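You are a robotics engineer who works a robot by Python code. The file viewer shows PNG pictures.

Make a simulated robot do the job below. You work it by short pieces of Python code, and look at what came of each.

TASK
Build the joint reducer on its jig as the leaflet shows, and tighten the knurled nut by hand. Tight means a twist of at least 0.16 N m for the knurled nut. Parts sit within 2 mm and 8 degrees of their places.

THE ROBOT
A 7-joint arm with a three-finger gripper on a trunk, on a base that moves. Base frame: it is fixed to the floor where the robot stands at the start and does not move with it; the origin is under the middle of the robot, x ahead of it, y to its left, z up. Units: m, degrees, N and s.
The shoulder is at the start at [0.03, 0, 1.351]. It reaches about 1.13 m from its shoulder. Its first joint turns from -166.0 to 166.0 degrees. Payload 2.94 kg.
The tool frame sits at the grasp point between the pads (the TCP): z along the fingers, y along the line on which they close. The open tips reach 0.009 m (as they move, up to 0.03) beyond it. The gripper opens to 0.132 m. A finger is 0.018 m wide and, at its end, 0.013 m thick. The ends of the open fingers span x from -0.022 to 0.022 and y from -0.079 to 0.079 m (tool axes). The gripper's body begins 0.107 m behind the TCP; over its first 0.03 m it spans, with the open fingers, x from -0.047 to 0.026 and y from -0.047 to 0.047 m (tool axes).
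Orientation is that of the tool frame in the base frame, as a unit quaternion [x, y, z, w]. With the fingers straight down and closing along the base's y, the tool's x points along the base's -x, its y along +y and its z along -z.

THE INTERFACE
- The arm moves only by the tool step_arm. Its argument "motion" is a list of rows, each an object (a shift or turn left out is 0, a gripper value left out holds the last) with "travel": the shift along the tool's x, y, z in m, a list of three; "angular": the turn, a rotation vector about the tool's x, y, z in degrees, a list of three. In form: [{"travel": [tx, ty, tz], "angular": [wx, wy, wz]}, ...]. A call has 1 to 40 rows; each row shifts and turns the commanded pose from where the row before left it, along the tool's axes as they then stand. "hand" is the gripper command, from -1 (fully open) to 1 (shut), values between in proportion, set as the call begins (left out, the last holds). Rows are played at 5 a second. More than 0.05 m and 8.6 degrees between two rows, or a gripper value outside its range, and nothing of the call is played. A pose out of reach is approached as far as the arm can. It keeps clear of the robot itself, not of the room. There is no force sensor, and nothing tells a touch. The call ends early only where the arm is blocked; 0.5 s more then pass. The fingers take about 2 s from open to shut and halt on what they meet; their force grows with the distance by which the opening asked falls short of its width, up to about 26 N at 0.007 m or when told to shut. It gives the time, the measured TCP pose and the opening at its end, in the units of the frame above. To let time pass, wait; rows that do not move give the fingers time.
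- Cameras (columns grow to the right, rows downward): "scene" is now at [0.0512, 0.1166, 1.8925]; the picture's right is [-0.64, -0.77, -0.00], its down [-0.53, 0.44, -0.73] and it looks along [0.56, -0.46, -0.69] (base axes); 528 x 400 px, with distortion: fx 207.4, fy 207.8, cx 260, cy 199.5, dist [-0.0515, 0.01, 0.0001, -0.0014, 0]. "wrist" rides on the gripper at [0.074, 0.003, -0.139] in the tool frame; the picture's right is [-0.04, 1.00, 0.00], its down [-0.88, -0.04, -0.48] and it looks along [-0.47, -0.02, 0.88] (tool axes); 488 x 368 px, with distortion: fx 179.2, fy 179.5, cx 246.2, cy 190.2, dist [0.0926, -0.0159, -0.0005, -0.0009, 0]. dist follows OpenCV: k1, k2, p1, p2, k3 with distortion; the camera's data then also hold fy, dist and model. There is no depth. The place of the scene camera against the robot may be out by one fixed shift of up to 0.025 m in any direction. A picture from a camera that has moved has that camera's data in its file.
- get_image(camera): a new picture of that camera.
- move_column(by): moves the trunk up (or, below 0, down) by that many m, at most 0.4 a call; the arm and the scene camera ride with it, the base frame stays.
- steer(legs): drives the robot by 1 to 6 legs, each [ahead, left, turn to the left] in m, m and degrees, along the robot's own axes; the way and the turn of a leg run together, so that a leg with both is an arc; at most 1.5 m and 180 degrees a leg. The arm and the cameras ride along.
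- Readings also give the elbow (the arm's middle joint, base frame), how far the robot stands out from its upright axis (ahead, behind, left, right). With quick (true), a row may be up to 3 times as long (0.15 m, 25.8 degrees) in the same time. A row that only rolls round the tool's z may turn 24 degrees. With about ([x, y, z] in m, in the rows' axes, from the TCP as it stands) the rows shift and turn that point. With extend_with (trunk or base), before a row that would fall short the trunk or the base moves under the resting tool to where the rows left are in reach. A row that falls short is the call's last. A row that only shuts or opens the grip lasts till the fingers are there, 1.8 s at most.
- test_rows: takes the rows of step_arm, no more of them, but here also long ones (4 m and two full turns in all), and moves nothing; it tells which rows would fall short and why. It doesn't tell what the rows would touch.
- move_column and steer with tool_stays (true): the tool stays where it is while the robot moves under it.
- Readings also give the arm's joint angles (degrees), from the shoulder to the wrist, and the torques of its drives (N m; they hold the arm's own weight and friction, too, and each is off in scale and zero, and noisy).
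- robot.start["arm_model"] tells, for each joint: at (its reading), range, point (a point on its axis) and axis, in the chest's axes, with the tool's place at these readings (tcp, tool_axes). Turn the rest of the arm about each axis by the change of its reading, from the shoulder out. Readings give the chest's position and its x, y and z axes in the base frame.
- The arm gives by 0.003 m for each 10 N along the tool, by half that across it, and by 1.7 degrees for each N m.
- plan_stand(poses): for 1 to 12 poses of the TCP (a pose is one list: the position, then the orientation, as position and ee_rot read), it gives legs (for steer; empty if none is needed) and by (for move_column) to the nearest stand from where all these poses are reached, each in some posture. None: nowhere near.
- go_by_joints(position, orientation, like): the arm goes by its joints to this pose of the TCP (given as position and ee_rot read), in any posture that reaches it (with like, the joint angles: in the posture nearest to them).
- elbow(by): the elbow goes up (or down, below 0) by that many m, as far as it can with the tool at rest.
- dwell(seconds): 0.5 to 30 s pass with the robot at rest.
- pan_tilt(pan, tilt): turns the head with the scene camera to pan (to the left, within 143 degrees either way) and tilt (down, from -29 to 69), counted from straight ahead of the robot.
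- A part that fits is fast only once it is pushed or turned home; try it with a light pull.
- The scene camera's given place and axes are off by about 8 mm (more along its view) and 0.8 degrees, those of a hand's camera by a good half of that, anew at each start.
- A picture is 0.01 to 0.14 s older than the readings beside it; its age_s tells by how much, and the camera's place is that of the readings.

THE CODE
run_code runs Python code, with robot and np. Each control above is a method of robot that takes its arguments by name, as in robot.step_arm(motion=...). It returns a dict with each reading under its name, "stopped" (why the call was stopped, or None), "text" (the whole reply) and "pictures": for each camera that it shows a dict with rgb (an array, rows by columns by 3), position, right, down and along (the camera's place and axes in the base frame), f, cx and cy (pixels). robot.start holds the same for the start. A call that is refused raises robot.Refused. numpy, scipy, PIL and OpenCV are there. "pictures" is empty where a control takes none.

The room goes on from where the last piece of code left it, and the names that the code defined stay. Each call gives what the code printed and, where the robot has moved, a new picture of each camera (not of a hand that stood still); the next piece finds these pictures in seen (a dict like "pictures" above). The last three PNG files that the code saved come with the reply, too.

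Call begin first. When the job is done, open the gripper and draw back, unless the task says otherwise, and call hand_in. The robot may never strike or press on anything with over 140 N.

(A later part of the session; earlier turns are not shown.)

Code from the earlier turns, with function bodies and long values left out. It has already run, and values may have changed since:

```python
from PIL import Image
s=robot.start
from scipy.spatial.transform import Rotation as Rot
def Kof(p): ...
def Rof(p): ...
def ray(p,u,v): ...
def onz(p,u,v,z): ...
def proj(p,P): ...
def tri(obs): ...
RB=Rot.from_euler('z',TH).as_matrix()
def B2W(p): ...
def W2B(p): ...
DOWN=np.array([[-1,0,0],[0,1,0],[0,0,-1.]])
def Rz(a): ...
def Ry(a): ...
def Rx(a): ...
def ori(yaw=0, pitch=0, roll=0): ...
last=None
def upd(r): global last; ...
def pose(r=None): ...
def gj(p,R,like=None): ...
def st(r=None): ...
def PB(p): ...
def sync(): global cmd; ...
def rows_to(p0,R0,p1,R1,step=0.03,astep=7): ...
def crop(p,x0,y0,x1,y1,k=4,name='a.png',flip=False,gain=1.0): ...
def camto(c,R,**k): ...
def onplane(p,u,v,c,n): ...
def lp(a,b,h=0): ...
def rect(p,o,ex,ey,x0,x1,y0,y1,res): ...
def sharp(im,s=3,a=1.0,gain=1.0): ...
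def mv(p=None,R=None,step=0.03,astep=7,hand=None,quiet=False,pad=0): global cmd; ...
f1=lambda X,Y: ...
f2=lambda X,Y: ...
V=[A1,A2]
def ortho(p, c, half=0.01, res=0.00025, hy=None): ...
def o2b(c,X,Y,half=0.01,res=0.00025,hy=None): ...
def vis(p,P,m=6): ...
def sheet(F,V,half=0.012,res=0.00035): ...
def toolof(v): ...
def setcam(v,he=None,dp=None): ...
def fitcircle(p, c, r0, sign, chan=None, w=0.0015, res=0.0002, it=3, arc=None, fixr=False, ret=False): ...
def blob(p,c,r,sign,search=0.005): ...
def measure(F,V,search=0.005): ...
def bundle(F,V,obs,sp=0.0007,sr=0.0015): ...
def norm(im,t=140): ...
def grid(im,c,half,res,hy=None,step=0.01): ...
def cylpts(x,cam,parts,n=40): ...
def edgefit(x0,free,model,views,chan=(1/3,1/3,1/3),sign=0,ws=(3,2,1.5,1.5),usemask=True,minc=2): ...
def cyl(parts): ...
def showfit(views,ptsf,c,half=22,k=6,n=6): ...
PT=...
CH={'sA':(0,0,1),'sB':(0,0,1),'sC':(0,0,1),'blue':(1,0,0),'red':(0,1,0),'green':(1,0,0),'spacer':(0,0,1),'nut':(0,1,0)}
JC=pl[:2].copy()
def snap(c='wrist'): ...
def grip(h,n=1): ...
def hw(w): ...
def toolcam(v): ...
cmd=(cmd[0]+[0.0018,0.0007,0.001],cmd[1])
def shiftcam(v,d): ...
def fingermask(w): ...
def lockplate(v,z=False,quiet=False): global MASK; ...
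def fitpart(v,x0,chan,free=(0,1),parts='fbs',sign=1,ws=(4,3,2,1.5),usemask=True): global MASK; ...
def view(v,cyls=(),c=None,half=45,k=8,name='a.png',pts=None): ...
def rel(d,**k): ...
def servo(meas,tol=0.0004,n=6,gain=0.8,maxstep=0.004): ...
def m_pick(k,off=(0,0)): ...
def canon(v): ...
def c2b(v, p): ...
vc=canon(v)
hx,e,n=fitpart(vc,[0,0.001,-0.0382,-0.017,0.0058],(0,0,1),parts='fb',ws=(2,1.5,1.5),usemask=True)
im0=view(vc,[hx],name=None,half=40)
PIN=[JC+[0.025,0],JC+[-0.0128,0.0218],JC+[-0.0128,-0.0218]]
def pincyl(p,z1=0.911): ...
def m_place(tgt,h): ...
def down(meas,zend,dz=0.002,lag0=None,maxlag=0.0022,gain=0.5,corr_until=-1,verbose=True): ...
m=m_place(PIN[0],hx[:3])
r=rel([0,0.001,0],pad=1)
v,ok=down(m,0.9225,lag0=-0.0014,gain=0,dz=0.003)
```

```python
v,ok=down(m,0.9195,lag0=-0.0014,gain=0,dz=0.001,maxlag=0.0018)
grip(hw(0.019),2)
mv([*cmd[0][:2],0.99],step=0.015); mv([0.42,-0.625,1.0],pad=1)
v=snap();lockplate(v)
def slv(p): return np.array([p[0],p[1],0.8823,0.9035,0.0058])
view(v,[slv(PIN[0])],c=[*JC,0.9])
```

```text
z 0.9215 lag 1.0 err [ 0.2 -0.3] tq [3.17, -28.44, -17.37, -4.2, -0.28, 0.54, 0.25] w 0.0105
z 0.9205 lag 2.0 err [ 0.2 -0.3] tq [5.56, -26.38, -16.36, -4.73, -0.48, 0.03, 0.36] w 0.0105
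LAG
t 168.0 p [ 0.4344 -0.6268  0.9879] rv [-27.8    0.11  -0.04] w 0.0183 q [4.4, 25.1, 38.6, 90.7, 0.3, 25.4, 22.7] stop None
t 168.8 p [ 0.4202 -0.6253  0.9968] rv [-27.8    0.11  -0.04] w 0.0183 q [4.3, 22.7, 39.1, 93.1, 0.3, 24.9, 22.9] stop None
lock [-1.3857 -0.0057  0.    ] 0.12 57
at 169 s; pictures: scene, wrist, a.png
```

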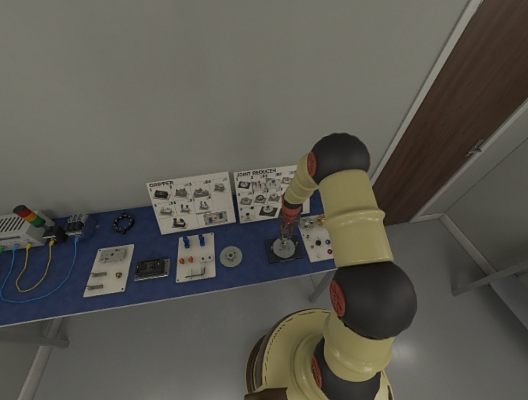

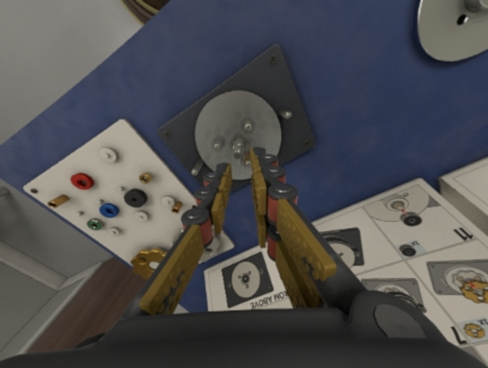

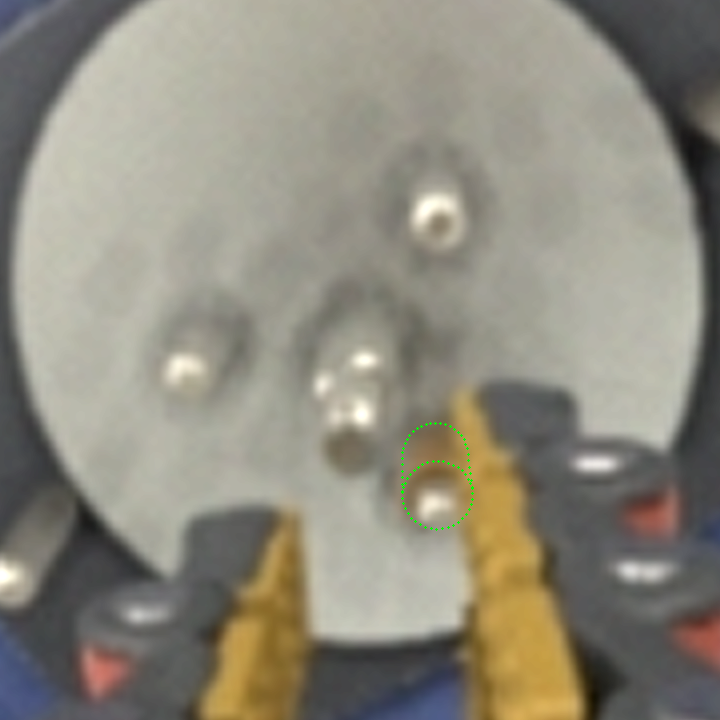

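```python
for k in ['sA','sC']: PT[k][3]=0.888
def pick_sleeve(k,yaw):
    grip(hw(0.024))
    mv([*PT[k][:2],1.0],ori(yaw),astep=8); mv([*PT[k][:2],0.928],pad=1)
    m=m_pick(k,(0,0.0007)); v,d=servo(m,tol=0.001)
    assert np.linalg.norm(d)<0.002 and np.linalg.norm(m.x[:2]-PT[k][:2])<0.004
    mv([*cmd[0][:2],0.907],step=0.01,pad=1)
    v,d=servo(m); assert np.linalg.norm(d)<0.001
    im0=view(v,[m.x],name=None,half=40)
    print(grip(hw(0.0065),3)); upd(robot.dwell(seconds=0.5)); v0=snap(); z=(v0['T'][0][2]+v0['tool'][0][2])/2
    rel([0,0,0.04],step=0.01,pad=1)
    vc=canon(snap())
    hx,e,n=fitpart(vc,[0,0.001,0.8668-z,0.888-z,0.0058],(0,0,1),parts='fb',ws=(2,1.5,1.5));print(hx,e,n)
    Image.fromarray(np.hstack([im0,view(vc,[hx],name=None,half=40)])).save('a.png')
    return hx
hx=pick_sleeve('sC',0)
```

```text
t 172.9 p [ 0.3564 -0.9096  0.9997] rv [ 0.06 -0.09  0.24] w 0.0238 q [35.5, 27.3, 36.9, 87.4, 0.4, 28.3, -36.4] stop None
t 173.9 p [ 0.3563 -0.9107  0.9271] rv [-0.06  0.03  0.23] w 0.0238 q [35.5, 34.9, 38.9, 82.9, 0.5, 23.2, -36.5] stop None
 err mm [-1.33  0.54] T [ 0.3559 -0.9102  0.9272] cmd [ 0.3553 -0.9097  0.928 ]
 err mm [ 0.64 -0.86] T [ 0.3536 -0.9106  0.9268] cmd [ 0.3542 -0.9093  0.928 ]
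 err mm [ 0.53 -0.13] T [ 0.3543 -0.9106  0.9274] cmd [ 0.3547 -0.91    0.928 ]
t 176.2 p [ 0.355  -0.9095  0.9069] rv [ 0.06 -0.09  0.24] w 0.0238 q [35.5, 37.1, 39.4, 81.6, 0.5, 21.7, -36.5] stop None
 err mm [ 0.15 -0.8 ] T [ 0.3547 -0.9098  0.9063] cmd [ 0.3547 -0.91    0.907 ]
 err mm [-0.07 -0.2 ] T [ 0.3553 -0.9096  0.9063] cmd [ 0.3548 -0.9106  0.907 ]
0.0104
t 180.1 p [ 0.3541 -0.9098  0.9459] rv [-0.06  0.15  0.33] w 0.0104 q [35.5, 32.7, 38.5, 84.3, 0.5, 24.5, -36.6] stop None
[ 0.0003  0.0012 -0.0388 -0.0176  0.0058] 0.1465915668135717 14
at 180 s; pictures: scene, wrist, a.png
```

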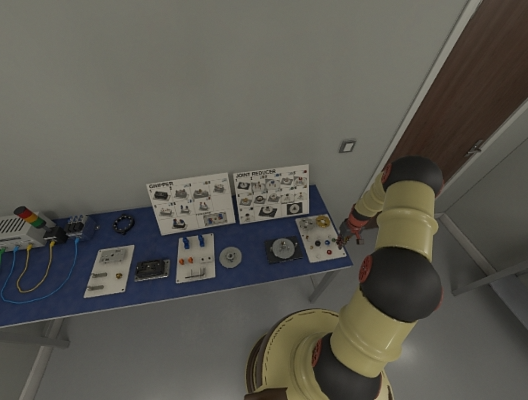

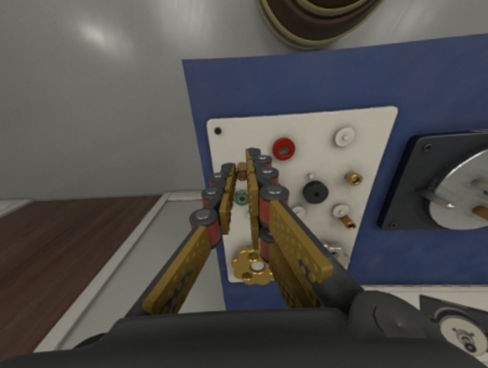

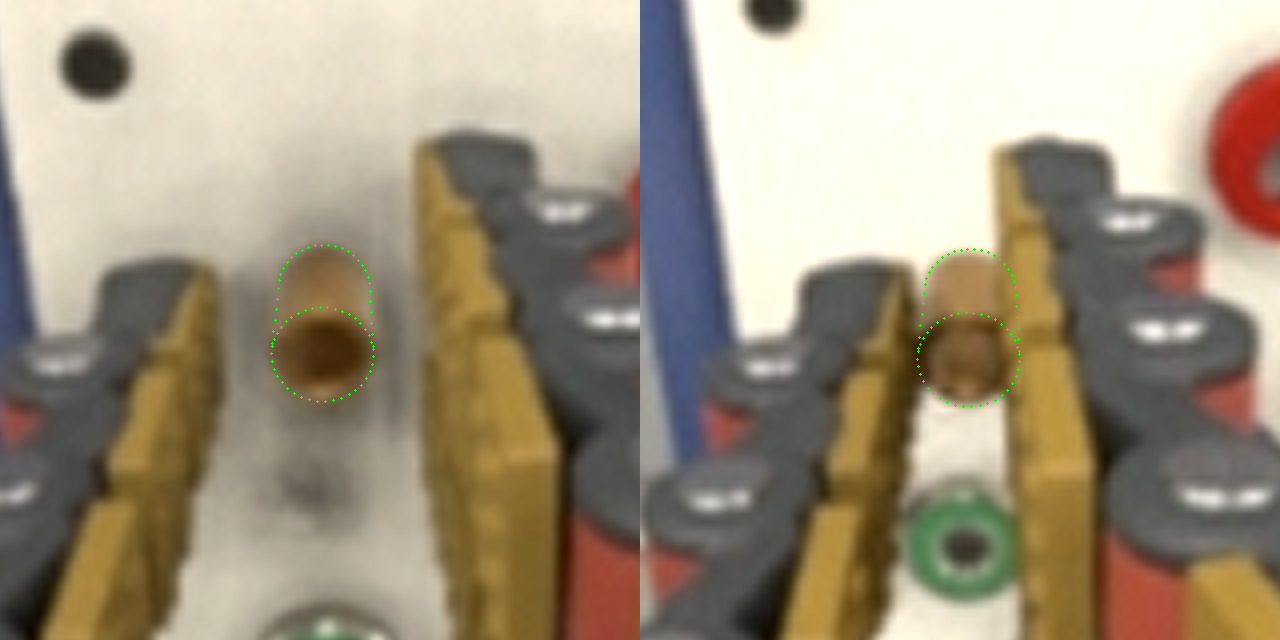

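```python
def start_sleeve(i,yaw,hx):
    global m
    mv([*cmd[0][:2],1.01]); mv([*PIN[i],1.01],ori(yaw),astep=8); mv([*PIN[i],0.958],step=0.015,pad=1)
    m=m_place(PIN[i],[0.0,0.0012,hx[2]])
    v,d=servo(m,tol=0.0006)
    v,ok=down(m,0.954,lag0=-0.001); v,d=servo(m,tol=0.0003)
    v,ok=down(m,0.942,lag0=-0.001,corr_until=0.951)
    view(v,[pincyl(p) for p in PIN]); return ok
start_sleeve(1,-32,hx)
```

```text
t 181.3 p [ 0.3571 -0.9095  1.0102] rv [-0.06  0.15  0.33] w 0.0104 q [35.5, 26.3, 36.6, 87.7, 0.5, 29.5, -36.4] stop None
t 184.0 p [ 0.3994 -0.6022  1.0073] rv [-31.87  -0.17   0.19] w 0.0104 q [1.9, 19.5, 40.7, 96.5, 0.4, 22.9, 29.0] stop None
t 186.3 p [ 0.3981 -0.6039  0.9559] rv [-31.87   0.     0.  ] w 0.0104 q [2.1, 25.1, 42.7, 93.2, 0.4, 18.7, 28.8] stop None
 err mm [-1.25 -0.49] T [ 0.3988 -0.6042  0.9561] cmd [ 0.3983 -0.6036  0.958 ]
 err mm [-0.15 -0.58] T [ 0.3978 -0.604   0.9565] cmd [ 0.3973 -0.604   0.958 ]
 err mm [0.28 0.39] T [ 0.3973 -0.605   0.9565] cmd [ 0.3972 -0.6044  0.958 ]
z 0.9560 lag -0.8 err [-0.3  0.7] tq [3.28, -27.96, -19.84, -6.53, -0.08, 0.1, 0.26] w 0.0104
z 0.9540 lag -0.7 err [-0.3  0.1] tq [2.55, -28.44, -19.71, -6.68, 0.01, -0.03, 0.34] w 0.0104
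 err mm [-0.25  0.16] T [ 0.3979 -0.6048  0.9529] cmd [ 0.3972 -0.6039  0.954 ]
 err mm [-0.24 -0.  ] T [ 0.3978 -0.6046  0.9533] cmd [ 0.397  -0.6038  0.954 ]
z 0.9520 lag 0.1 err [-0.4  0.3] tq [2.93, -27.86, -19.15, -6.6, -0.12, -0.14, 0.27] w 0.0104
z 0.9500 lag -0.1 err [0.1 0.2] tq [2.72, -26.19, -18.81, -5.71, -0.06, 0.21, 0.17] w 0.0104
z 0.9480 lag -0.5 err [-0.1  0.2] tq [3.25, -27.03, -19.05, -5.12, -0.19, -0.15, 0.41] w 0.0104
z 0.9460 lag -1.0 err [-0.1  0.2] tq [2.99, -27.98, -18.8, -5.93, -0.18, -0.09, 0.41] w 0.0104
z 0.9440 lag -0.3 err [-0.1 -0.3] tq [2.83, -27.31, -19.55, -5.04, -0.17, -0.03, 0.43] w 0.0104
z 0.9420 lag -1.0 err [-0.  -0.1] tq [3.14, -27.73, -18.7, -5.97, -0.15, -0.09, 0.4] w 0.0104
at 192 s; pictures: scene, wrist, a.png
```

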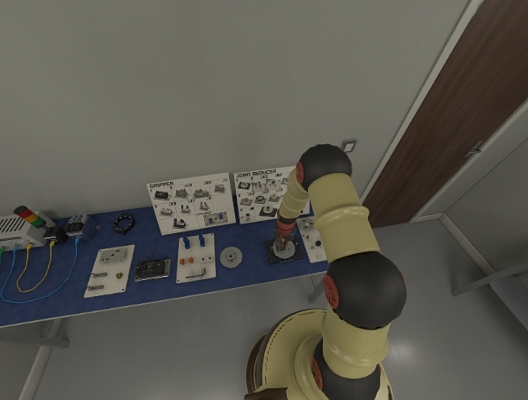

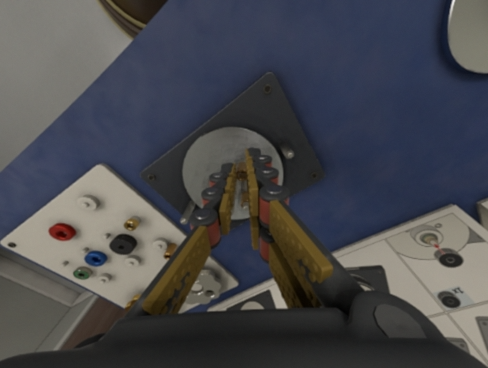

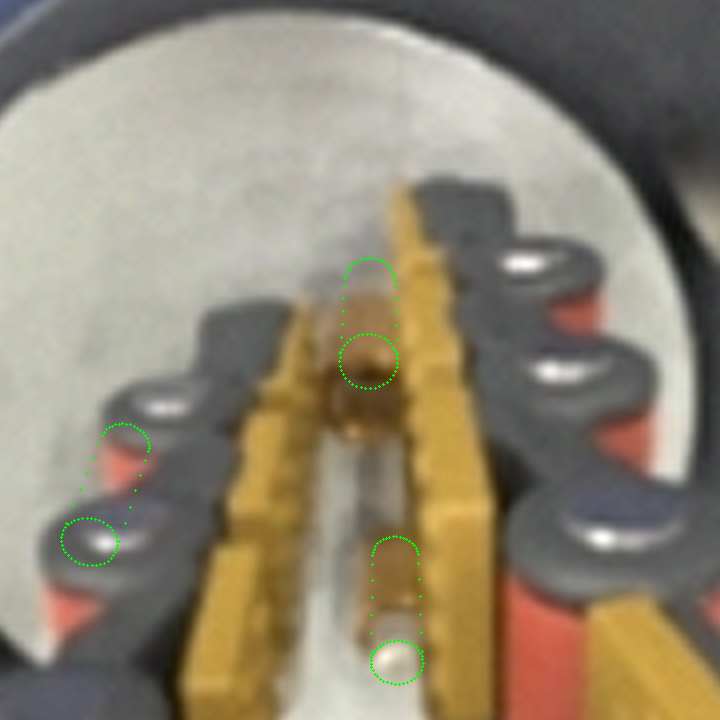

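```python
def seat_sleeve():
    v,ok=down(m,0.924,lag0=-0.001,gain=0,dz=0.003); assert ok
    v,ok=down(m,0.919,lag0=-0.001,gain=0,dz=0.001,maxlag=0.0014)
    grip(hw(0.019),2)
    mv([*cmd[0][:2],1.0],step=0.015)
seat_sleeve()
hx=pick_sleeve('sA',21)
```

```text
z 0.9390 lag -0.7 err [-0.  -0.2] tq [2.4, -27.54, -18.95, -5.73, -0.24, 0.13, 0.42] w 0.0104
z 0.9360 lag -0.4 err [ 0.  -0.2] tq [3.41, -28.13, -19.45, -5.6, -0.09, -0.24, 0.36] w 0.0104
z 0.9330 lag -0.2 err [ 0.  -0.2] tq [3.52, -27.62, -18.87, -5.77, -0.12, 0.05, 0.36] w 0.0104
z 0.9300 lag 0.4 err [ 0.1 -0.3] tq [3.07, -26.93, -19.01, -5.58, -0.11, 0.13, 0.4] w 0.0104
z 0.9270 lag 0.2 err [ 0.1 -0.3] tq [2.92, -28.32, -18.73, -5.27, -0.17, -0.02, 0.25] w 0.0104
z 0.9240 lag 0.3 err [ 0.3 -0.7] tq [3.29, -28.49, -18.57, -5.17, -0.07, 0.03, 0.24] w 0.0104
z 0.9230 lag 0.8 err [ 0.4 -0.8] tq [2.96, -26.85, -18.54, -5.13, -0.05, 0.1, 0.17] w 0.0104
z 0.9220 lag -0.2 err [0.  0.2] tq [3.65, -26.56, -18.7, -5.51, -0.12, 0.14, 0.3] w 0.0104
z 0.9210 lag 0.8 err [0.  0.1] tq [2.34, -25.86, -17.99, -5.67, -0.26, -0.02, 0.46] w 0.0104
z 0.9200 lag 1.8 err [0.  0.1] tq [2.5, -25.34, -17.72, -5.23, -0.13, -0.18, 0.37] w 0.0104
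LAG
t 200.4 p [ 0.397  -0.6035  0.9989] rv [-31.87  -0.11   0.04] w 0.0184 q [2.0, 20.1, 41.2, 96.1, 0.2, 22.2, 29.1] stop None
t 203.5 p [ 0.4558 -0.7723  0.9973] rv [20.95  0.22  0.13] w 0.0236 q [18.4, 29.8, 35.9, 83.5, -0.1, 30.7, -39.8] stop None
t 204.7 p [ 0.4551 -0.7697  0.9251] rv [20.82  0.22  0.13] w 0.0236 q [18.3, 37.3, 37.7, 79.1, 0.0, 25.8, -39.7] stop None
 err mm [-2.12  0.12] T [ 0.4545 -0.7713  0.9244] cmd [ 0.4533 -0.7701  0.928 ]
 err mm [0.47 0.52] T [ 0.4533 -0.7703  0.9263] cmd [ 0.4516 -0.77    0.928 ]
t 206.4 p [ 0.4524 -0.7723  0.9057] rv [20.95  0.22  0.13] w 0.0236 q [18.5, 39.2, 38.3, 78.2, 0.0, 24.3, -39.9] stop None
 err mm [3.03 0.87] T [ 0.4513 -0.772   0.9053] cmd [ 0.4516 -0.77    0.907 ]
 err mm [-0.01  0.03] T [ 0.4532 -0.7702  0.9047] cmd [ 0.454  -0.7693  0.907 ]
0.0103
t 210.0 p [ 0.4543 -0.7694  0.9449] rv [20.82 -0.11 -0.01] w 0.0103 q [18.3, 34.8, 37.5, 80.7, 0.1, 26.4, -39.8] stop None
[ 0.0002  0.0013 -0.0387 -0.0175  0.0058] 0.1497294061170345 14
at 210 s; pictures: scene, wrist, a.png
```

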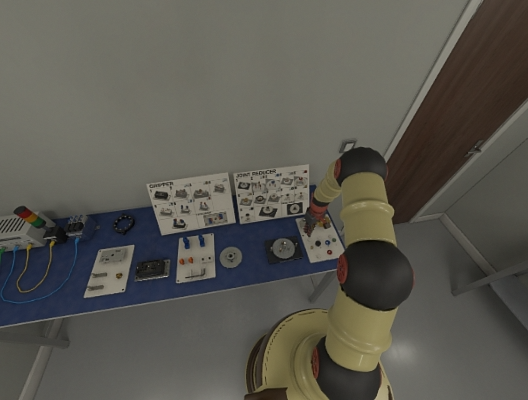

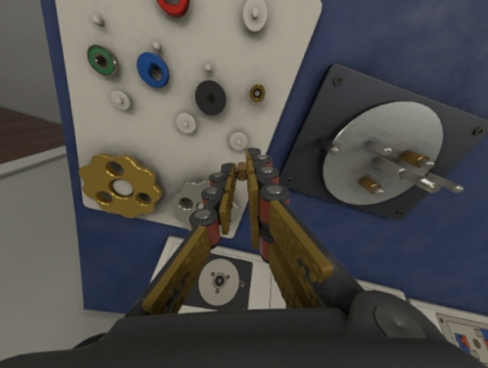

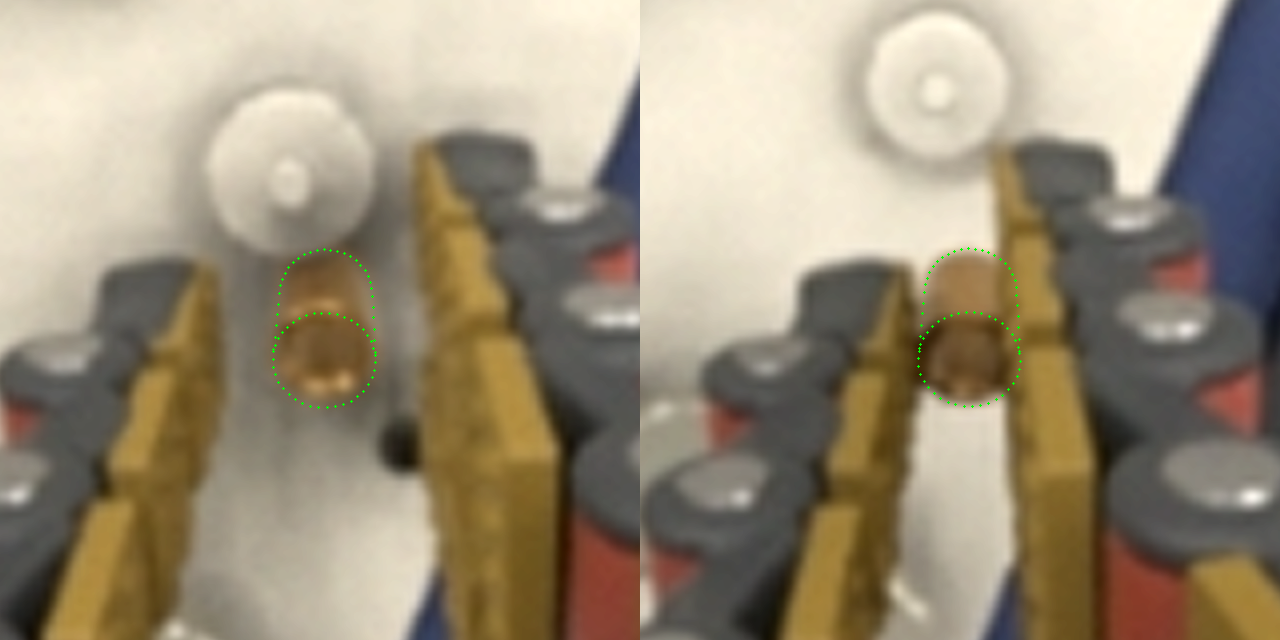

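```python
print(start_sleeve(2,88,hx))
```

```text
t 211.1 p [ 0.4533 -0.7692  1.0083] rv [20.82 -0.11 -0.01] w 0.0103 q [18.4, 28.3, 36.0, 84.4, 0.1, 30.9, -39.9] stop None
t 214.0 p [ 0.3987 -0.6472  1.0097] rv [88.17 -0.05  0.25] w 0.0103 q [7.1, 19.6, 40.8, 95.5, 0.4, 24.0, -96.2] stop None
t 215.5 p [ 0.3977 -0.6465  0.956 ] rv [88.17 -0.05  0.25] w 0.0103 q [7.0, 25.2, 42.9, 92.3, 0.5, 19.5, -96.1] stop None
 err mm [ 1.23 -0.58] T [ 0.3985 -0.6468  0.9563] cmd [ 0.3983 -0.6472  0.958 ]
 err mm [-0.21  0.83] T [ 0.3998 -0.6481  0.9568] cmd [ 0.3993 -0.6477  0.958 ]
 err mm [-0.22  0.75] T [ 0.3998 -0.648   0.9567] cmd [ 0.3991 -0.647   0.958 ]
 err mm [ 0.57 -0.57] T [ 0.399  -0.6467  0.9558] cmd [ 0.3989 -0.6464  0.958 ]
 err mm [0.08 0.52] T [ 0.3995 -0.6479  0.9581] cmd [ 0.3994 -0.6469  0.958 ]
z 0.9560 lag -0.3 err [-0.1  0.4] tq [3.1, -27.86, -19.52, -6.18, -0.02, -0.03, 0.19] w 0.0103
z 0.9540 lag 0.2 err [-0.4  0.1] tq [2.99, -27.5, -19.81, -6.59, -0.09, -0.05, 0.32] w 0.0103
 err mm [-0.37  0.08] T [ 0.4    -0.6474  0.9538] cmd [ 0.3994 -0.6464  0.954 ]
 err mm [0.8  0.21] T [ 0.3988 -0.6476  0.9529] cmd [ 0.3991 -0.6463  0.954 ]
 err mm [-0.66 -0.14] T [ 0.4002 -0.6472  0.9528] cmd [ 0.3997 -0.6462  0.954 ]
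 err mm [0.79 0.23] T [ 0.3988 -0.6476  0.9532] cmd [ 0.3992 -0.6463  0.954 ]
 err mm [-0.65 -0.23] T [ 0.4002 -0.6471  0.9532] cmd [ 0.3998 -0.6461  0.954 ]
 err mm [ 0.74 -0.36] T [ 0.3988 -0.6469  0.9538] cmd [ 0.3993 -0.6463  0.954 ]
z 0.9520 lag 0.3 err [ 0.5 -0.5] tq [2.45, -27.81, -19.41, -5.43, -0.15, 0.0, 0.27] w 0.0103
z 0.9500 lag 0.5 err [0.1 0.3] tq [3.54, -27.82, -20.39, -7.54, 0.02, -0.36, 0.22] w 0.0103
z 0.9480 lag 2.4 err [0.  0.3] tq [2.03, -26.55, -20.02, -7.84, -0.1, -0.76, 0.38] w 0.0103
LAG
False
at 223 s; pictures: scene, wrist, a.png
```

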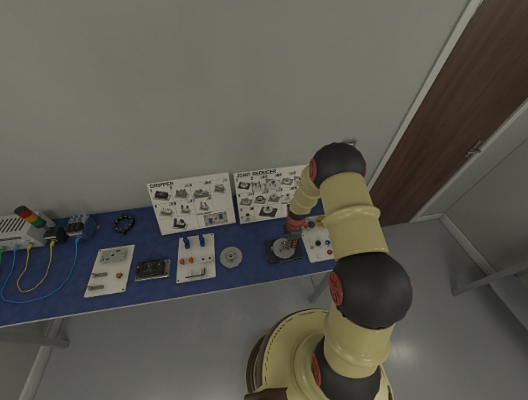

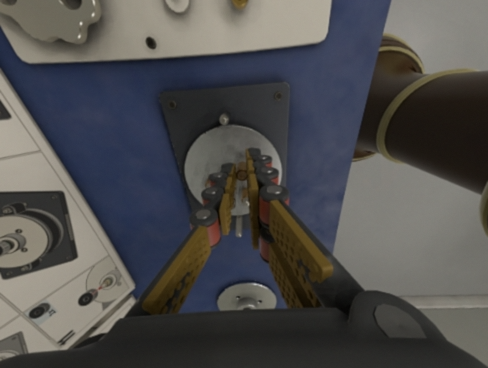

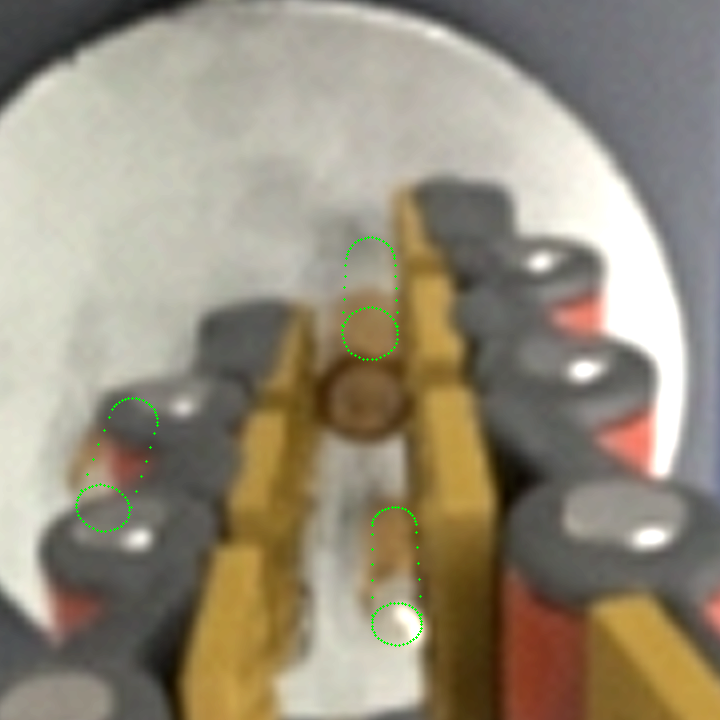

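```python
AM=s['arm_model']
def jac(r,tip=0.035):
    q=np.array(r['joint angles'])-np.array(AM['at']);R=np.eye(3);t=np.zeros(3);ax=[];pt=[]
    for i in range(7):
        a=R@np.array(AM['axis'][i]);p=R@np.array(AM['point'][i])+t;ax.append(a);pt.append(p)
        Ri=Rot.from_rotvec(a/np.linalg.norm(a)*np.radians(q[i])).as_matrix();R=Ri@R;t=Ri@(t-p)+p
    tcp=R@(np.array(AM['tcp'])+tip*np.array(AM['tool_axes'][2]))+t
    C=RB.T@np.array(r['chest axes']).T
    return np.array([np.r_[C@np.cross(a,tcp-p),C@a] for a,p in zip(ax,pt)])
SIG=np.array([0.5,0.7,0.5,0.45,0.1,0.13,0.08])
def tq(n=3):
    return np.mean([upd(robot.dwell(seconds=0.5))['joint torques'] for _ in range(n)],0)
def force(t,t0,r=None):
    J=jac(r or last)[:,:3]
    return np.linalg.lstsq(J[:6]/SIG[:6,None],-(np.array(t)-t0)[:6]/SIG[:6],rcond=None)[0]
t0=np.array([3.0,-27.7,-19.6,-6.2,-0.07,-0.03,0.26])
t=tq(4);print(t,force(t,t0));print(jac(last))
```

```text
[  3.055  -28.5675 -20.305   -7.345   -0.045   -0.4675   0.27  ] [-1.4641  0.1256  0.0246]
[[-0.065  -0.4944  0.0017 -0.0059 -0.0027 -1.    ]
 [-0.4393  0.0566 -0.4962  0.1315  0.9913 -0.0034]
 [-0.637   0.0831 -0.395   0.1315  0.9913 -0.0034]
 [-0.6742  0.0889 -0.1707  0.1315  0.9913 -0.0034]
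 [ 0.0136  0.0992 -0.0002  0.3204 -0.0457 -0.9462]
 [-0.3001  0.0413  0.0022  0.1365  0.9905 -0.0016]
 [ 0.0001  0.     -0.     -0.0074 -0.0007 -1.    ]]
at 225 s; pictures: scene, wrist
```

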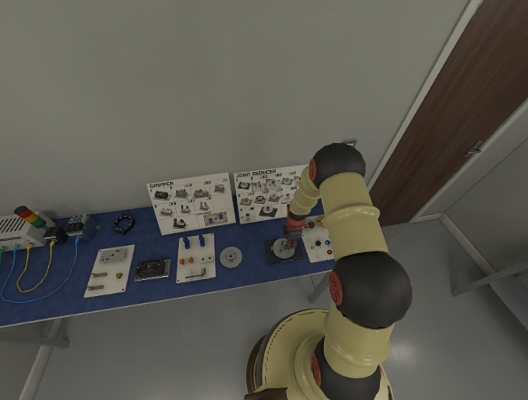

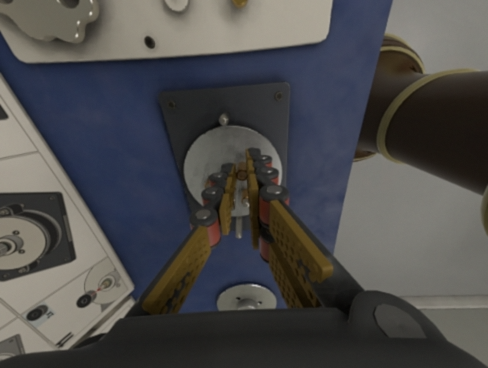

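```python
def fdown(zend,t0,dz=0.002,fmax=6,k=0.00015,meas=None,n=2,lag0=-0.001,fz_stop=True):
    while cmd[0][2]>zend+1e-6:
        F=force(tq(n),t0); v=snap(); d=meas(v) if meas else np.zeros(2)
        L=(v['T'][0][2]+v['tool'][0][2])/2-cmd[0][2]-lag0
        print('z %.4f lag %.1f F'%(cmd[0][2],L*1000),F.round(1),'err',(np.array(d)*1000).round(1),'t7 %.2f'%last['joint torques'][6],'w',last['grip_width'])
        if F[2]>fmax: print('CONTACT'); return v,False
        c=np.where(abs(F[:2])>1,np.clip(F[:2]*k,-0.0008,0.0008),0)
        rel([c[0],c[1],-min(dz,cmd[0][2]-zend)],quiet=True,pad=1)
    F=force(tq(n),t0); v=snap(); L=(v['T'][0][2]+v['tool'][0][2])/2-cmd[0][2]-lag0; print('end z %.4f lag %.1f F'%(cmd[0][2],L*1000),F.round(1)); return v,F[2]<=fmax
v,ok=fdown(0.936,t0,meas=m)
view(v,[pincyl(p) for p in PIN])
```

```text
z 0.9480 lag -0.1 F [-2.3 -0.3  0.8] err [0.2 0.3] t7 0.35 w 0.0103
z 0.9460 lag -0.7 F [-0.2  1.2  0.2] err [-0.1  0.1] t7 0.27 w 0.0103
z 0.9440 lag -0.3 F [-0.2  1.2  0.2] err [0.1 0.4] t7 0.25 w 0.0103
z 0.9420 lag 0.2 F [0.5 1.3 0.6] err [0.4 0.6] t7 0.26 w 0.0103
z 0.9400 lag -1.1 F [0.7 1.  0.4] err [0.1 0.4] t7 0.22 w 0.0103
z 0.9380 lag -0.6 F [-0.1  0.4  0.1] err [0.2 0. ] t7 0.28 w 0.0103
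end z 0.9360 lag -0.4 F [-0.6 -1.6 -0.5]
at 236 s; pictures: scene, wrist, a.png
```

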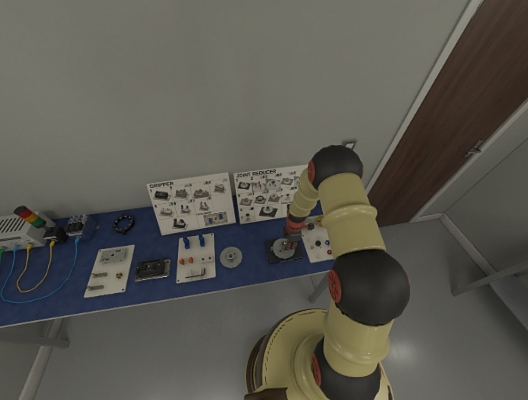

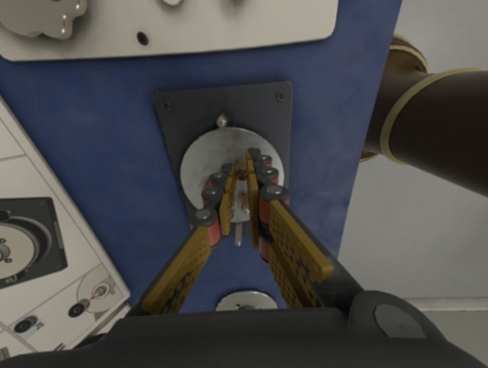

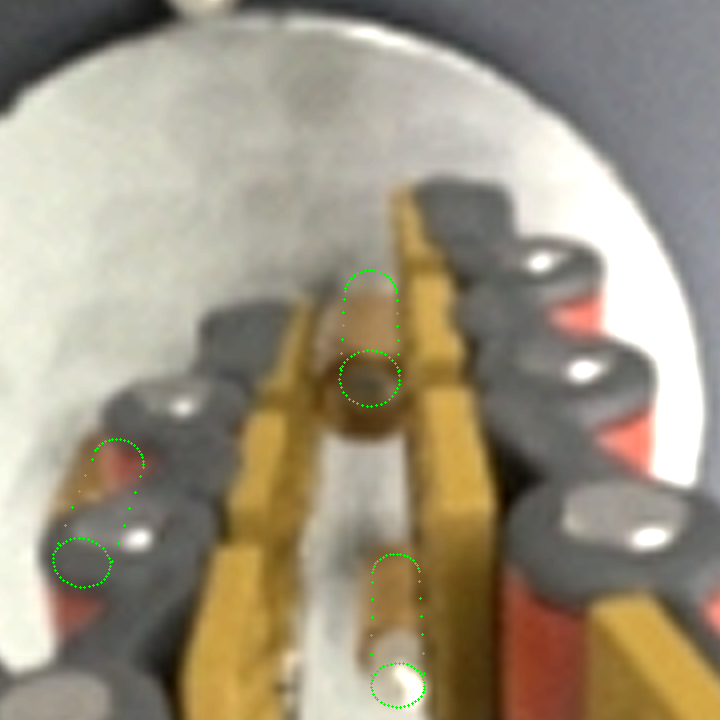

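```python
seat_sleeve()
grip(hw(0.04))
mv([0.42,-0.60,1.0],pad=1); v=snap(); lockplate(v); im0=view(v,[slv(p) for p in PIN],c=[*JC,0.9],name='a.png')
KV=[]
mv([0.42,-0.85,1.0],ori(0),astep=8)
for p,yaw in [([0.47,-0.87,0.925],0),([0.425,-0.865,0.925],0),([0.38,-0.80,0.925],90),([0.40,-0.93,0.925],-90)]:
    mv(p,ori(yaw),astep=8,pad=1); KV.append(snap())
ims=[]
for k in ['blue','red']:
    ims.append(np.hstack([norm(ortho(v,[*PT[k][:2],0.8745],0.017,0.0001),130) for v in KV]))
Image.fromarray(np.vstack(ims)).save('b.png')
```

```text
z 0.9330 lag -0.6 err [0.2 0. ] tq [1.87, -28.21, -19.98, -5.96, 0.16, -0.22, 0.24] w 0.0103
z 0.9300 lag -0.0 err [0.3 0.3] tq [1.47, -28.7, -20.54, -7.65, 0.12, -0.59, 0.26] w 0.0103
z 0.9270 lag 0.2 err [0.2 0.5] tq [1.86, -28.63, -20.06, -6.13, 0.06, -0.6, 0.25] w 0.0103
z 0.9240 lag -0.4 err [-0.1  0.1] tq [1.74, -29.06, -20.04, -6.74, 0.07, -0.66, 0.19] w 0.0103
z 0.9230 lag -0.7 err [-0. -0.] tq [1.23, -28.48, -20.91, -6.57, 0.08, -0.56, 0.2] w 0.0103
z 0.9220 lag 0.3 err [-0.1 -0.1] tq [2.01, -26.84, -18.26, -6.1, -0.03, -0.34, 0.36] w 0.0103
z 0.9210 lag 1.3 err [-0.1 -0.1] tq [1.4, -25.32, -17.51, -6.53, 0.14, -0.72, 0.23] w 0.0103
z 0.9200 lag 2.3 err [-0.1 -0. ] tq [1.63, -25.52, -17.85, -6.47, 0.22, -0.5, 0.25] w 0.0103
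LAG
t 242.9 p [ 0.4018 -0.6454  0.9989] rv [88.1  -0.12  0.34] w 0.0191 q [6.9, 20.8, 41.2, 94.5, 0.2, 23.4, -95.8] stop None
t 245.1 p [ 0.4218 -0.5994  0.9985] rv [88.1   0.14 -0.18] w 0.0397 q [1.4, 22.3, 40.5, 92.5, -0.1, 24.3, -90.0] stop None
lock [-0.4869 -0.1426  0.    ] 0.1 70
t 248.4 p [ 0.4211 -0.8486  0.9975] rv [0.06 0.13 0.1 ] w 0.0397 q [26.8, 29.5, 36.5, 83.2, 0.0, 30.6, -27.5] stop None
t 249.9 p [ 0.4711 -0.8703  0.9225] rv [0.06 0.13 0.1 ] w 0.0397 q [26.5, 43.3, 34.2, 71.0, 0.1, 31.3, -27.2] stop None
t 251.1 p [ 0.4247 -0.8628  0.9233] rv [0.06 0.13 0.1 ] w 0.0397 q [27.8, 38.3, 37.6, 77.2, 0.1, 26.6, -28.6] stop None
t 254.1 p [ 0.381  -0.7998  0.9221] rv [90.05  0.16 -0.02] w 0.0397 q [24.0, 31.3, 42.5, 86.5, -0.2, 19.3, -114.4] stop None
t 259.3 p [ 0.4008 -0.9289  0.9231] rv [-90.18   0.23  -0.11] w 0.0397 q [34.5, 39.8, 36.6, 75.2, 0.5, 28.4, 54.6] stop None
at 259 s; pictures: scene, wrist, a.png, b.png
```

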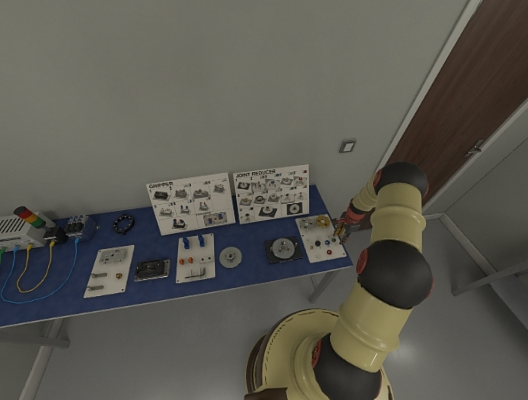

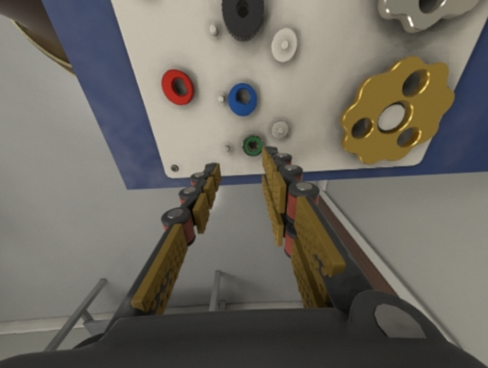

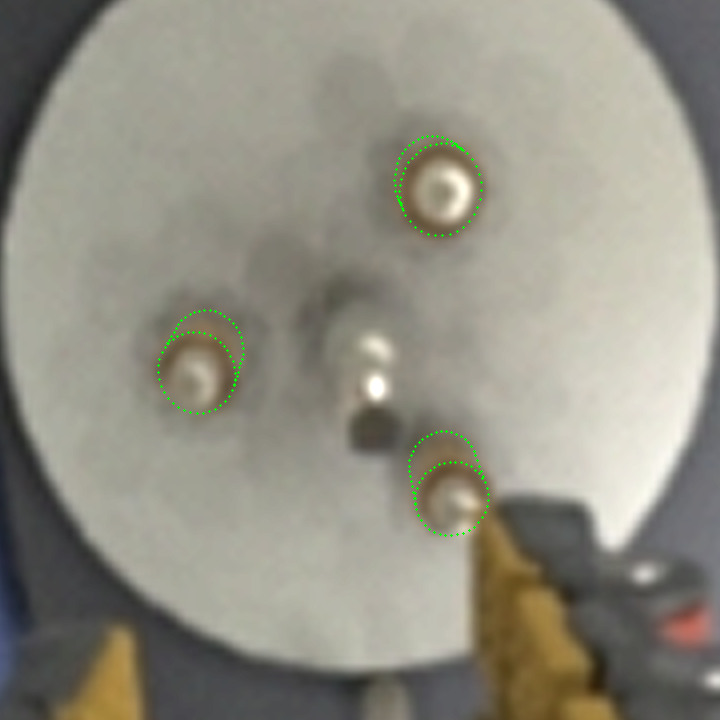

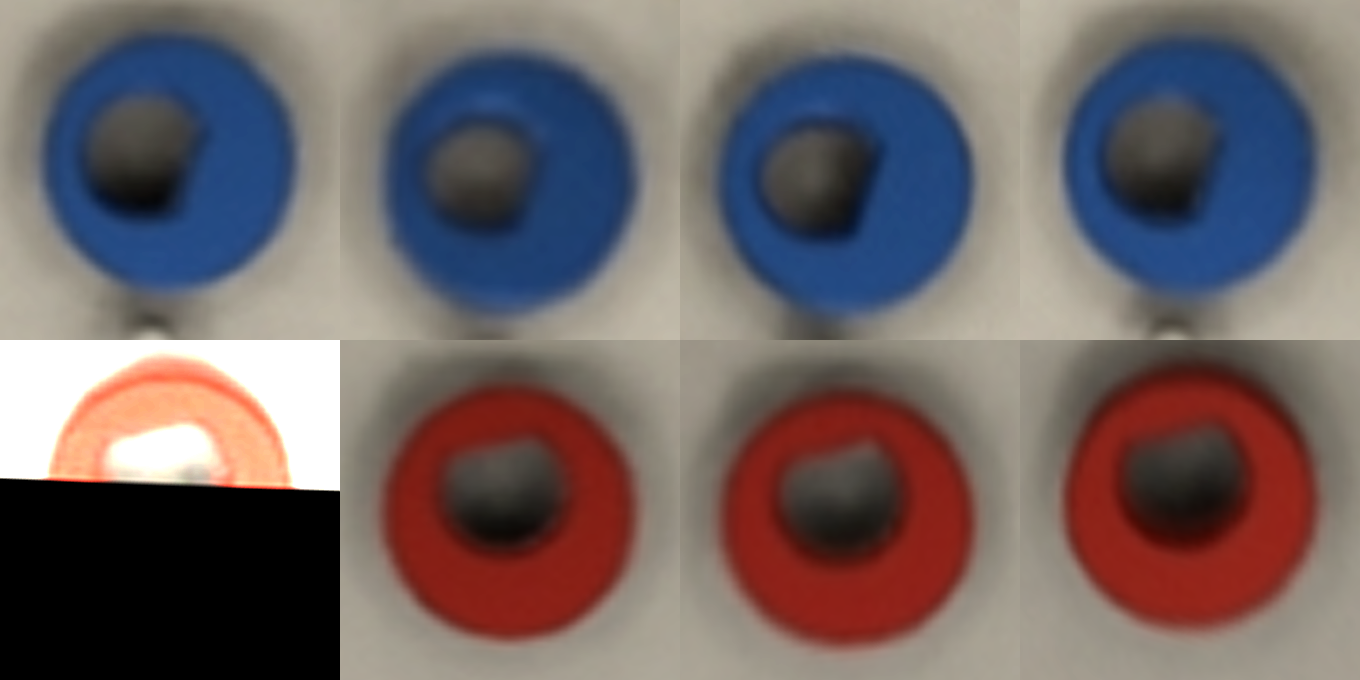

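```python
def dpts(x,cam):
    # x: hx,hy,z0,z1,rh,f,phi(rad/100)
    hx,hy,z0,z1,rh,f,ph=x; ph=ph*100; b=np.arccos(f/rh)
    a=ph+b+0.15+(np.arange(30)+0.5)/30*(2*np.pi-2*b-0.3)
    N=np.stack([np.cos(a),np.sin(a),0*a],1);P=N*rh;T=np.stack([-np.sin(a),np.cos(a),0*a],1)
    n=np.array([np.cos(ph),np.sin(ph),0]);t=np.array([-n[1],n[0],0]);L=np.sqrt(rh*rh-f*f)*0.8
    P=np.vstack([P,n*f+np.outer(np.linspace(-L,L,15),t)]);N=np.vstack([N,np.tile(n,(15,1))]);T=np.vstack([T,np.tile(t,(15,1))])
    P=P+[hx,hy,0]; near=((cam-P)[:,:2]*N[:,:2]).sum(1)>0
    P[:,2]=np.where(near,z1,z0); return P,T,N
PT['blue'][2:]=[0.8675,0.8735,0.0129];PT['red'][2:]=[0.8675,0.8735,0.0129]
SAT={'blue':(-1,0,1),'red':(1,-1,0)}
def fitcam(v,k,x0,phi,ecc):
    x,e,n=fitpart(v,x0,SAT[k],sign=-1,ws=(3,2,1.5))
    n_=np.array([np.cos(np.radians(phi)),np.sin(np.radians(phi))])
    h0=[*(x[:2]-ecc*n_),x[2],x[3],0.0062,0.0045,np.radians(phi)/100]
    h,e2,_=edgefit(h0,[0,1,4,5,6],dpts,[v],SAT[k],1,ws=(2,1.5,1.2,1.2),usemask=False)
    off=x[:2]-h[:2]
    print(k,'c',x[:2],round(e,2),'phi %.1f'%np.degrees(h[6]*100),'rh,f',h[4:6]*1000,'ecc %.2f dir %.1f'%(np.linalg.norm(off)*1000,np.degrees(np.arctan2(off[1],off[0]))),round(e2,2))
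    return x,h
ims=[]
for k,phi,ecc,vs in [('blue',-107,0.0025,KV+[V[17],V[19]]),('red',14,-0.0025,KV[1:]+[V[17],V[19],V[2]])]:
    row=[]
    for v in vs:
        x,h=fitcam(v,k,PT[k],phi,ecc); row.append(view(v,[x],c=[*x[:2],0.872],half=22,k=5,name=None,pts=dpts(h,v['position'])[0]))
    ims.append(np.hstack(row))
Image.fromarray(np.vstack(ims)).save('a.png')
```

```text
blue c [ 0.4056 -0.8715] 0.01 phi -107.8 rh,f [6.4302 4.7242] ecc 2.55 dir -106.4 0.12
blue c [ 0.4047 -0.8716] 0.25 phi -107.1 rh,f [6.2955 4.3839] ecc 2.61 dir -108.0 0.19
blue c [ 0.404  -0.8712] 0.24 phi -109.7 rh,f [6.4865 4.5378] ecc 2.60 dir -106.3 0.1
blue c [ 0.4052 -0.8715] 0.02 phi -104.9 rh,f [6.3094 4.8076] ecc 2.59 dir -105.4 0.11
blue c [ 0.4052 -0.8715] 0.29 phi -115.1 rh,f [6.2297 5.0834] ecc 2.72 dir -101.7 0.16
blue c [ 0.4045 -0.8708] 0.25 phi -114.4 rh,f [6.3958 4.741 ] ecc 2.10 dir -109.6 0.11
red c [ 0.3493 -0.8605] 0.34 phi 12.7 rh,f [6.3855 4.9853] ecc 1.95 dir -163.0 0.12
red c [ 0.3478 -0.8601] 0.25 phi 17.7 rh,f [6.5734 5.0813] ecc 2.54 dir -166.9 0.12
code44:4: RuntimeWarning: invalid value encountered in arccos
  hx,hy,z0,z1,rh,f,ph=x; ph=ph*100; b=np.arccos(f/rh)
code44:7: RuntimeWarning: invalid value encountered in sqrt
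  n=np.array([np.cos(ph),np.sin(ph),0]);t=np.array([-n[1],n[0],0]);L=np.sqrt(rh*rh-f*f)*0.8
red c [ 0.3484 -0.8603] 0.19 phi 15.4 rh,f [6.4194 6.6273] ecc 1.93 dir -160.3 99
Traceback (most recent call last):
  File "code44", line 25, in <module>
    x,h=fitcam(v,k,PT[k],phi,ecc); row.append(view(v,[x],c=[*x[:2],0.872],half=22,k=5,name=None,pts=dpts(h,v['position'])[0]))
                                              ~~~~^^^^^^^^^^^^^^^^^^^^^^^^^^^^^^^^^^^^^^^^^^^^^^^^^^^^^^^^^^^^^^^^^^^^^^^^^^^
  File "code29", line 13, in view
    im=showfit([v],f,c,half,k,1)
  File "code22", line 52, in showfit
    for a,b in proj(v,P): cv2.circle(im,(int(round((a-u+half)*k)),int(round((b-w+half)*k))),1,(0,255,0),-1)
                                             ~~~~~^^^^^^^^^^^^^^
ValueError: cannot convert float NaN to integer
at 259 s; pictures: none, as the robot has not moved
```

```python
grip(hw(0.028))
mv([0.352,-0.908,0.925],ori(0),astep=8); mv([0.352,-0.908,0.903],step=0.01,pad=1)
t0=tq(3)
for z in np.arange(0.901,0.892,-0.001):
    mv([0.352,-0.908,z],quiet=True,pad=1); F=force(tq(2),t0); v=snap(); print(round(z,4),round(v['T'][0][2],4),round(v['tool'][0][2],4),F.round(1))
    if F[2]>5: break
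mv([0.352,-0.908,0.925])
```

```text
t 263.3 p [ 0.3517 -0.9078  0.9224] rv [-0.06  0.34 -0.04] w 0.0279 q [35.4, 34.4, 40.4, 82.3, 0.1, 22.9, -36.1] stop None
t 264.3 p [ 0.3536 -0.9063  0.9022] rv [-0.17  0.34 -0.04] w 0.0279 q [35.3, 36.8, 40.8, 80.8, 0.1, 21.5, -35.9] stop None
0.901 0.8998 0.8995 [-0.1  0.  -0.1]
0.9 0.8984 0.8985 [ 0.3 -0.3 -0.6]
0.899 0.8976 0.8983 [-0.1  0.4  0.4]
0.898 0.8966 0.8975 [ 0.3 -0.1 -0.7]
0.897 0.8958 0.8966 [ 0.3 -0.5 -0.3]
0.896 0.8957 0.8966 [-0.9 -1.   2.7]
0.895 0.8957 0.8965 [-1.9 -0.1  6.1]
t 277.4 p [ 0.3525 -0.9051  0.9238] rv [-0.06  0.24  0.09] w 0.0279 q [35.4, 34.4, 40.4, 82.4, 0.1, 22.9, -35.9] stop None
at 277 s; pictures: scene, wrist
```

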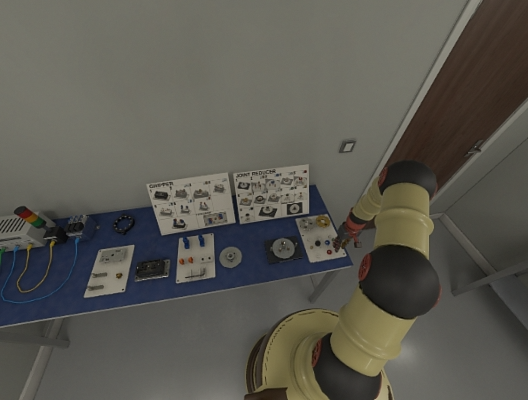

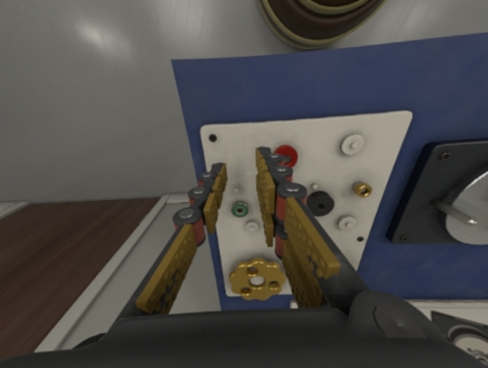

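```python
CH['blue']=(1,0,-1);CH['red']=(-1,1,0)
grip(hw(0.033))
mv([*PT['blue'][:2],0.925],ori(-17),astep=8); mv([*PT['blue'][:2],0.912],step=0.01,pad=1)
m=m_pick('blue',(0,0.0002)); v,d=servo(m,tol=0.0006,gain=0.7)
im0=view(v,[m.x],name=None,half=40)
mv([*cmd[0][:2],0.907],step=0.003,pad=1); t0=tq(2); v,d=servo(m,tol=0.0006,gain=0.7)
Image.fromarray(np.hstack([im0,view(v,[m.x,PT['green']],name=None,half=40)])).save('a.png')
```

```text
t 279.4 p [ 0.4058 -0.8721  0.9248] rv [-17.22   0.25   0.05] w 0.0327 q [29.5, 36.7, 38.6, 79.2, -0.1, 25.5, -12.7] stop None
t 280.2 p [ 0.4046 -0.8697  0.9099] rv [-17.11   0.36   0.02] w 0.0327 q [29.3, 38.1, 38.9, 78.3, 0.0, 24.6, -12.8] stop None
 err mm [ 0.21 -1.58] T [ 0.4037 -0.8713  0.9107] cmd [ 0.4049 -0.8713  0.912 ]
 err mm [-0.06 -0.34] T [ 0.4055 -0.8713  0.9096] cmd [ 0.4051 -0.8724  0.912 ]
t 281.6 p [ 0.4058 -0.8715  0.9054] rv [-17.11   0.36   0.02] w 0.0327 q [29.4, 38.9, 38.9, 77.7, 0.0, 24.4, -12.9] stop None
 err mm [-0.32  0.03] T [ 0.4056 -0.8711  0.9054] cmd [ 0.4051 -0.8724  0.907 ]
at 283 s; pictures: scene, wrist, a.png
```

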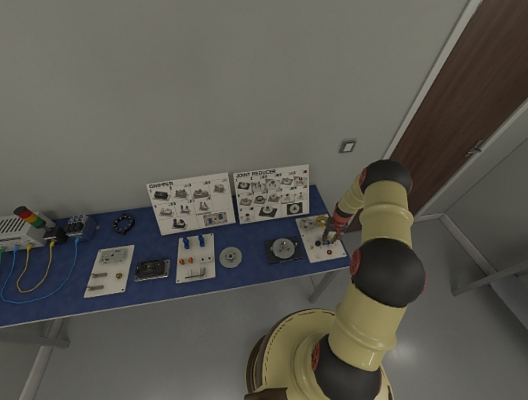

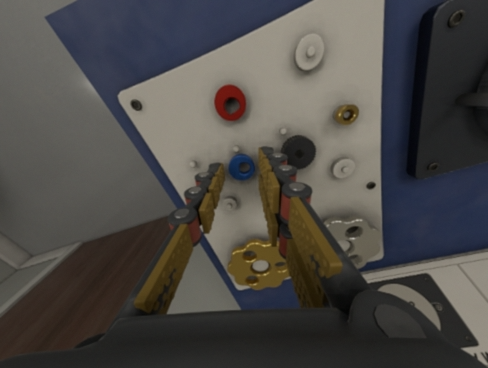

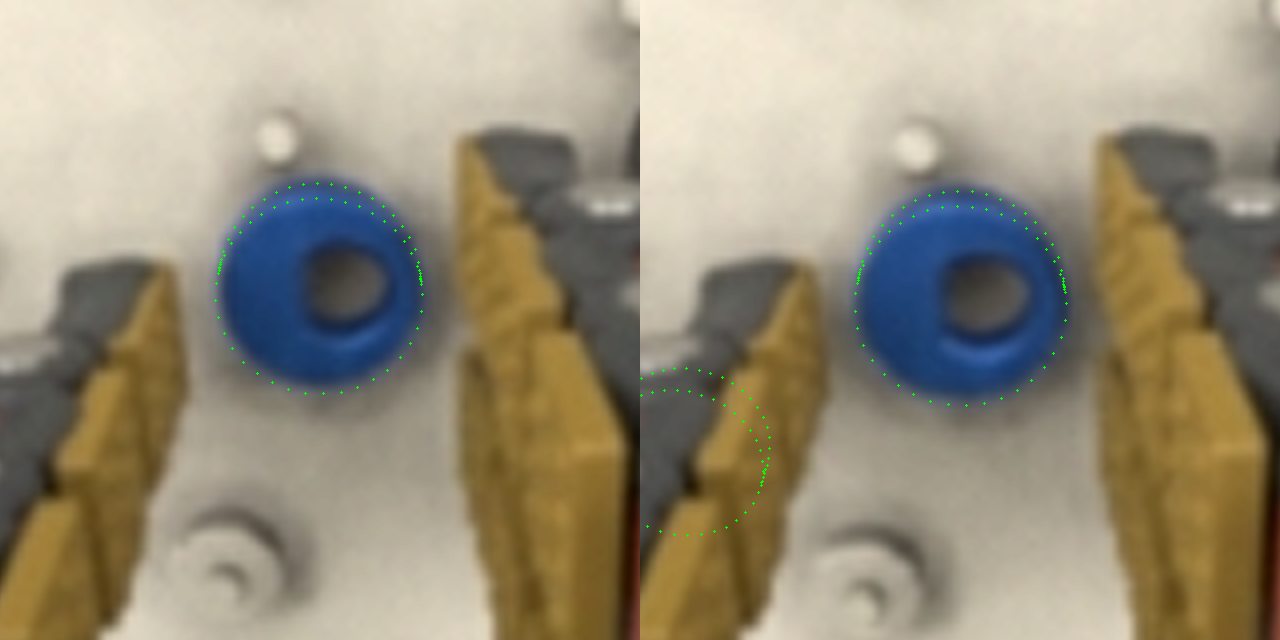

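```python
CH['blue']=(1,0,0);CH['red']=(0,1,0)
v,ok=fdown(0.9003,t0,dz=0.0025,fmax=3,meas=m,n=1)
v,d=servo(m,tol=0.0006,gain=0.7)
zs=[v['T'][0][2],v['tool'][0][2]]
print(grip(hw(0.019),3)); upd(robot.dwell(seconds=0.5)); v0=snap(); zs+=[v0['T'][0][2],v0['tool'][0][2]]; z=np.mean(zs); print(zs,force(tq(2),t0))
rel([0,0,0.03],step=0.01,pad=1)
mv([0.352,-0.908,0.915],pad=1)
vc=canon(snap())
hx,e,n=fitpart(vc,[0,0.001,0.8675-z,0.8735-z,0.0129],(1,0,0),parts='fb',ws=(2,1.5,1.5));print(hx,e,n)
Image.fromarray(np.hstack([view(v0,name=None,half=40),view(vc,[hx],name=None,half=40)])).save('a.png')
Image.fromarray(norm(ortho(vc,[0,0,hx[3]],0.02,0.00005),130)).save('b.png')
```

```text
z 0.9070 lag -0.4 F [ 0.5  0.2 -0.8] err [-0.8  0.4] t7 0.32 w 0.0327
z 0.9045 lag -1.6 F [-0.1 -1.  -1.5] err [0.  0.9] t7 0.22 w 0.0327
z 0.9020 lag -1.1 F [ 0.2 -0.5 -0.7] err [0.1 0.5] t7 0.28 w 0.0327
end z 0.9003 lag -0.5 F [ 0.2 -0.5 -0.4]
 err mm [-0.39  0.33] T [ 0.4057 -0.8725  0.8994] cmd [ 0.4051 -0.8724  0.9003]
0.0252
[np.float64(0.8994372775071933), np.float64(0.8982), np.float64(0.8983462905796875), np.float64(0.8984)] [-0.0314 -0.6072  0.071 ]
t 290.3 p [ 0.4061 -0.8714  0.9271] rv [-17.11   0.25   0.05] w 0.0252 q [29.4, 36.5, 38.5, 79.1, 0.1, 25.9, -13.0] stop None
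t 291.5 p [ 0.3519 -0.9076  0.9138] rv [-17.11   0.25   0.05] w 0.0252 q [35.4, 35.4, 40.5, 81.7, 0.0, 22.4, -18.9] stop None
[-0.001   0.0005 -0.0311 -0.0251  0.0129] 0.20439053346806169 26
at 291 s; pictures: scene, wrist, a.png, b.png
```

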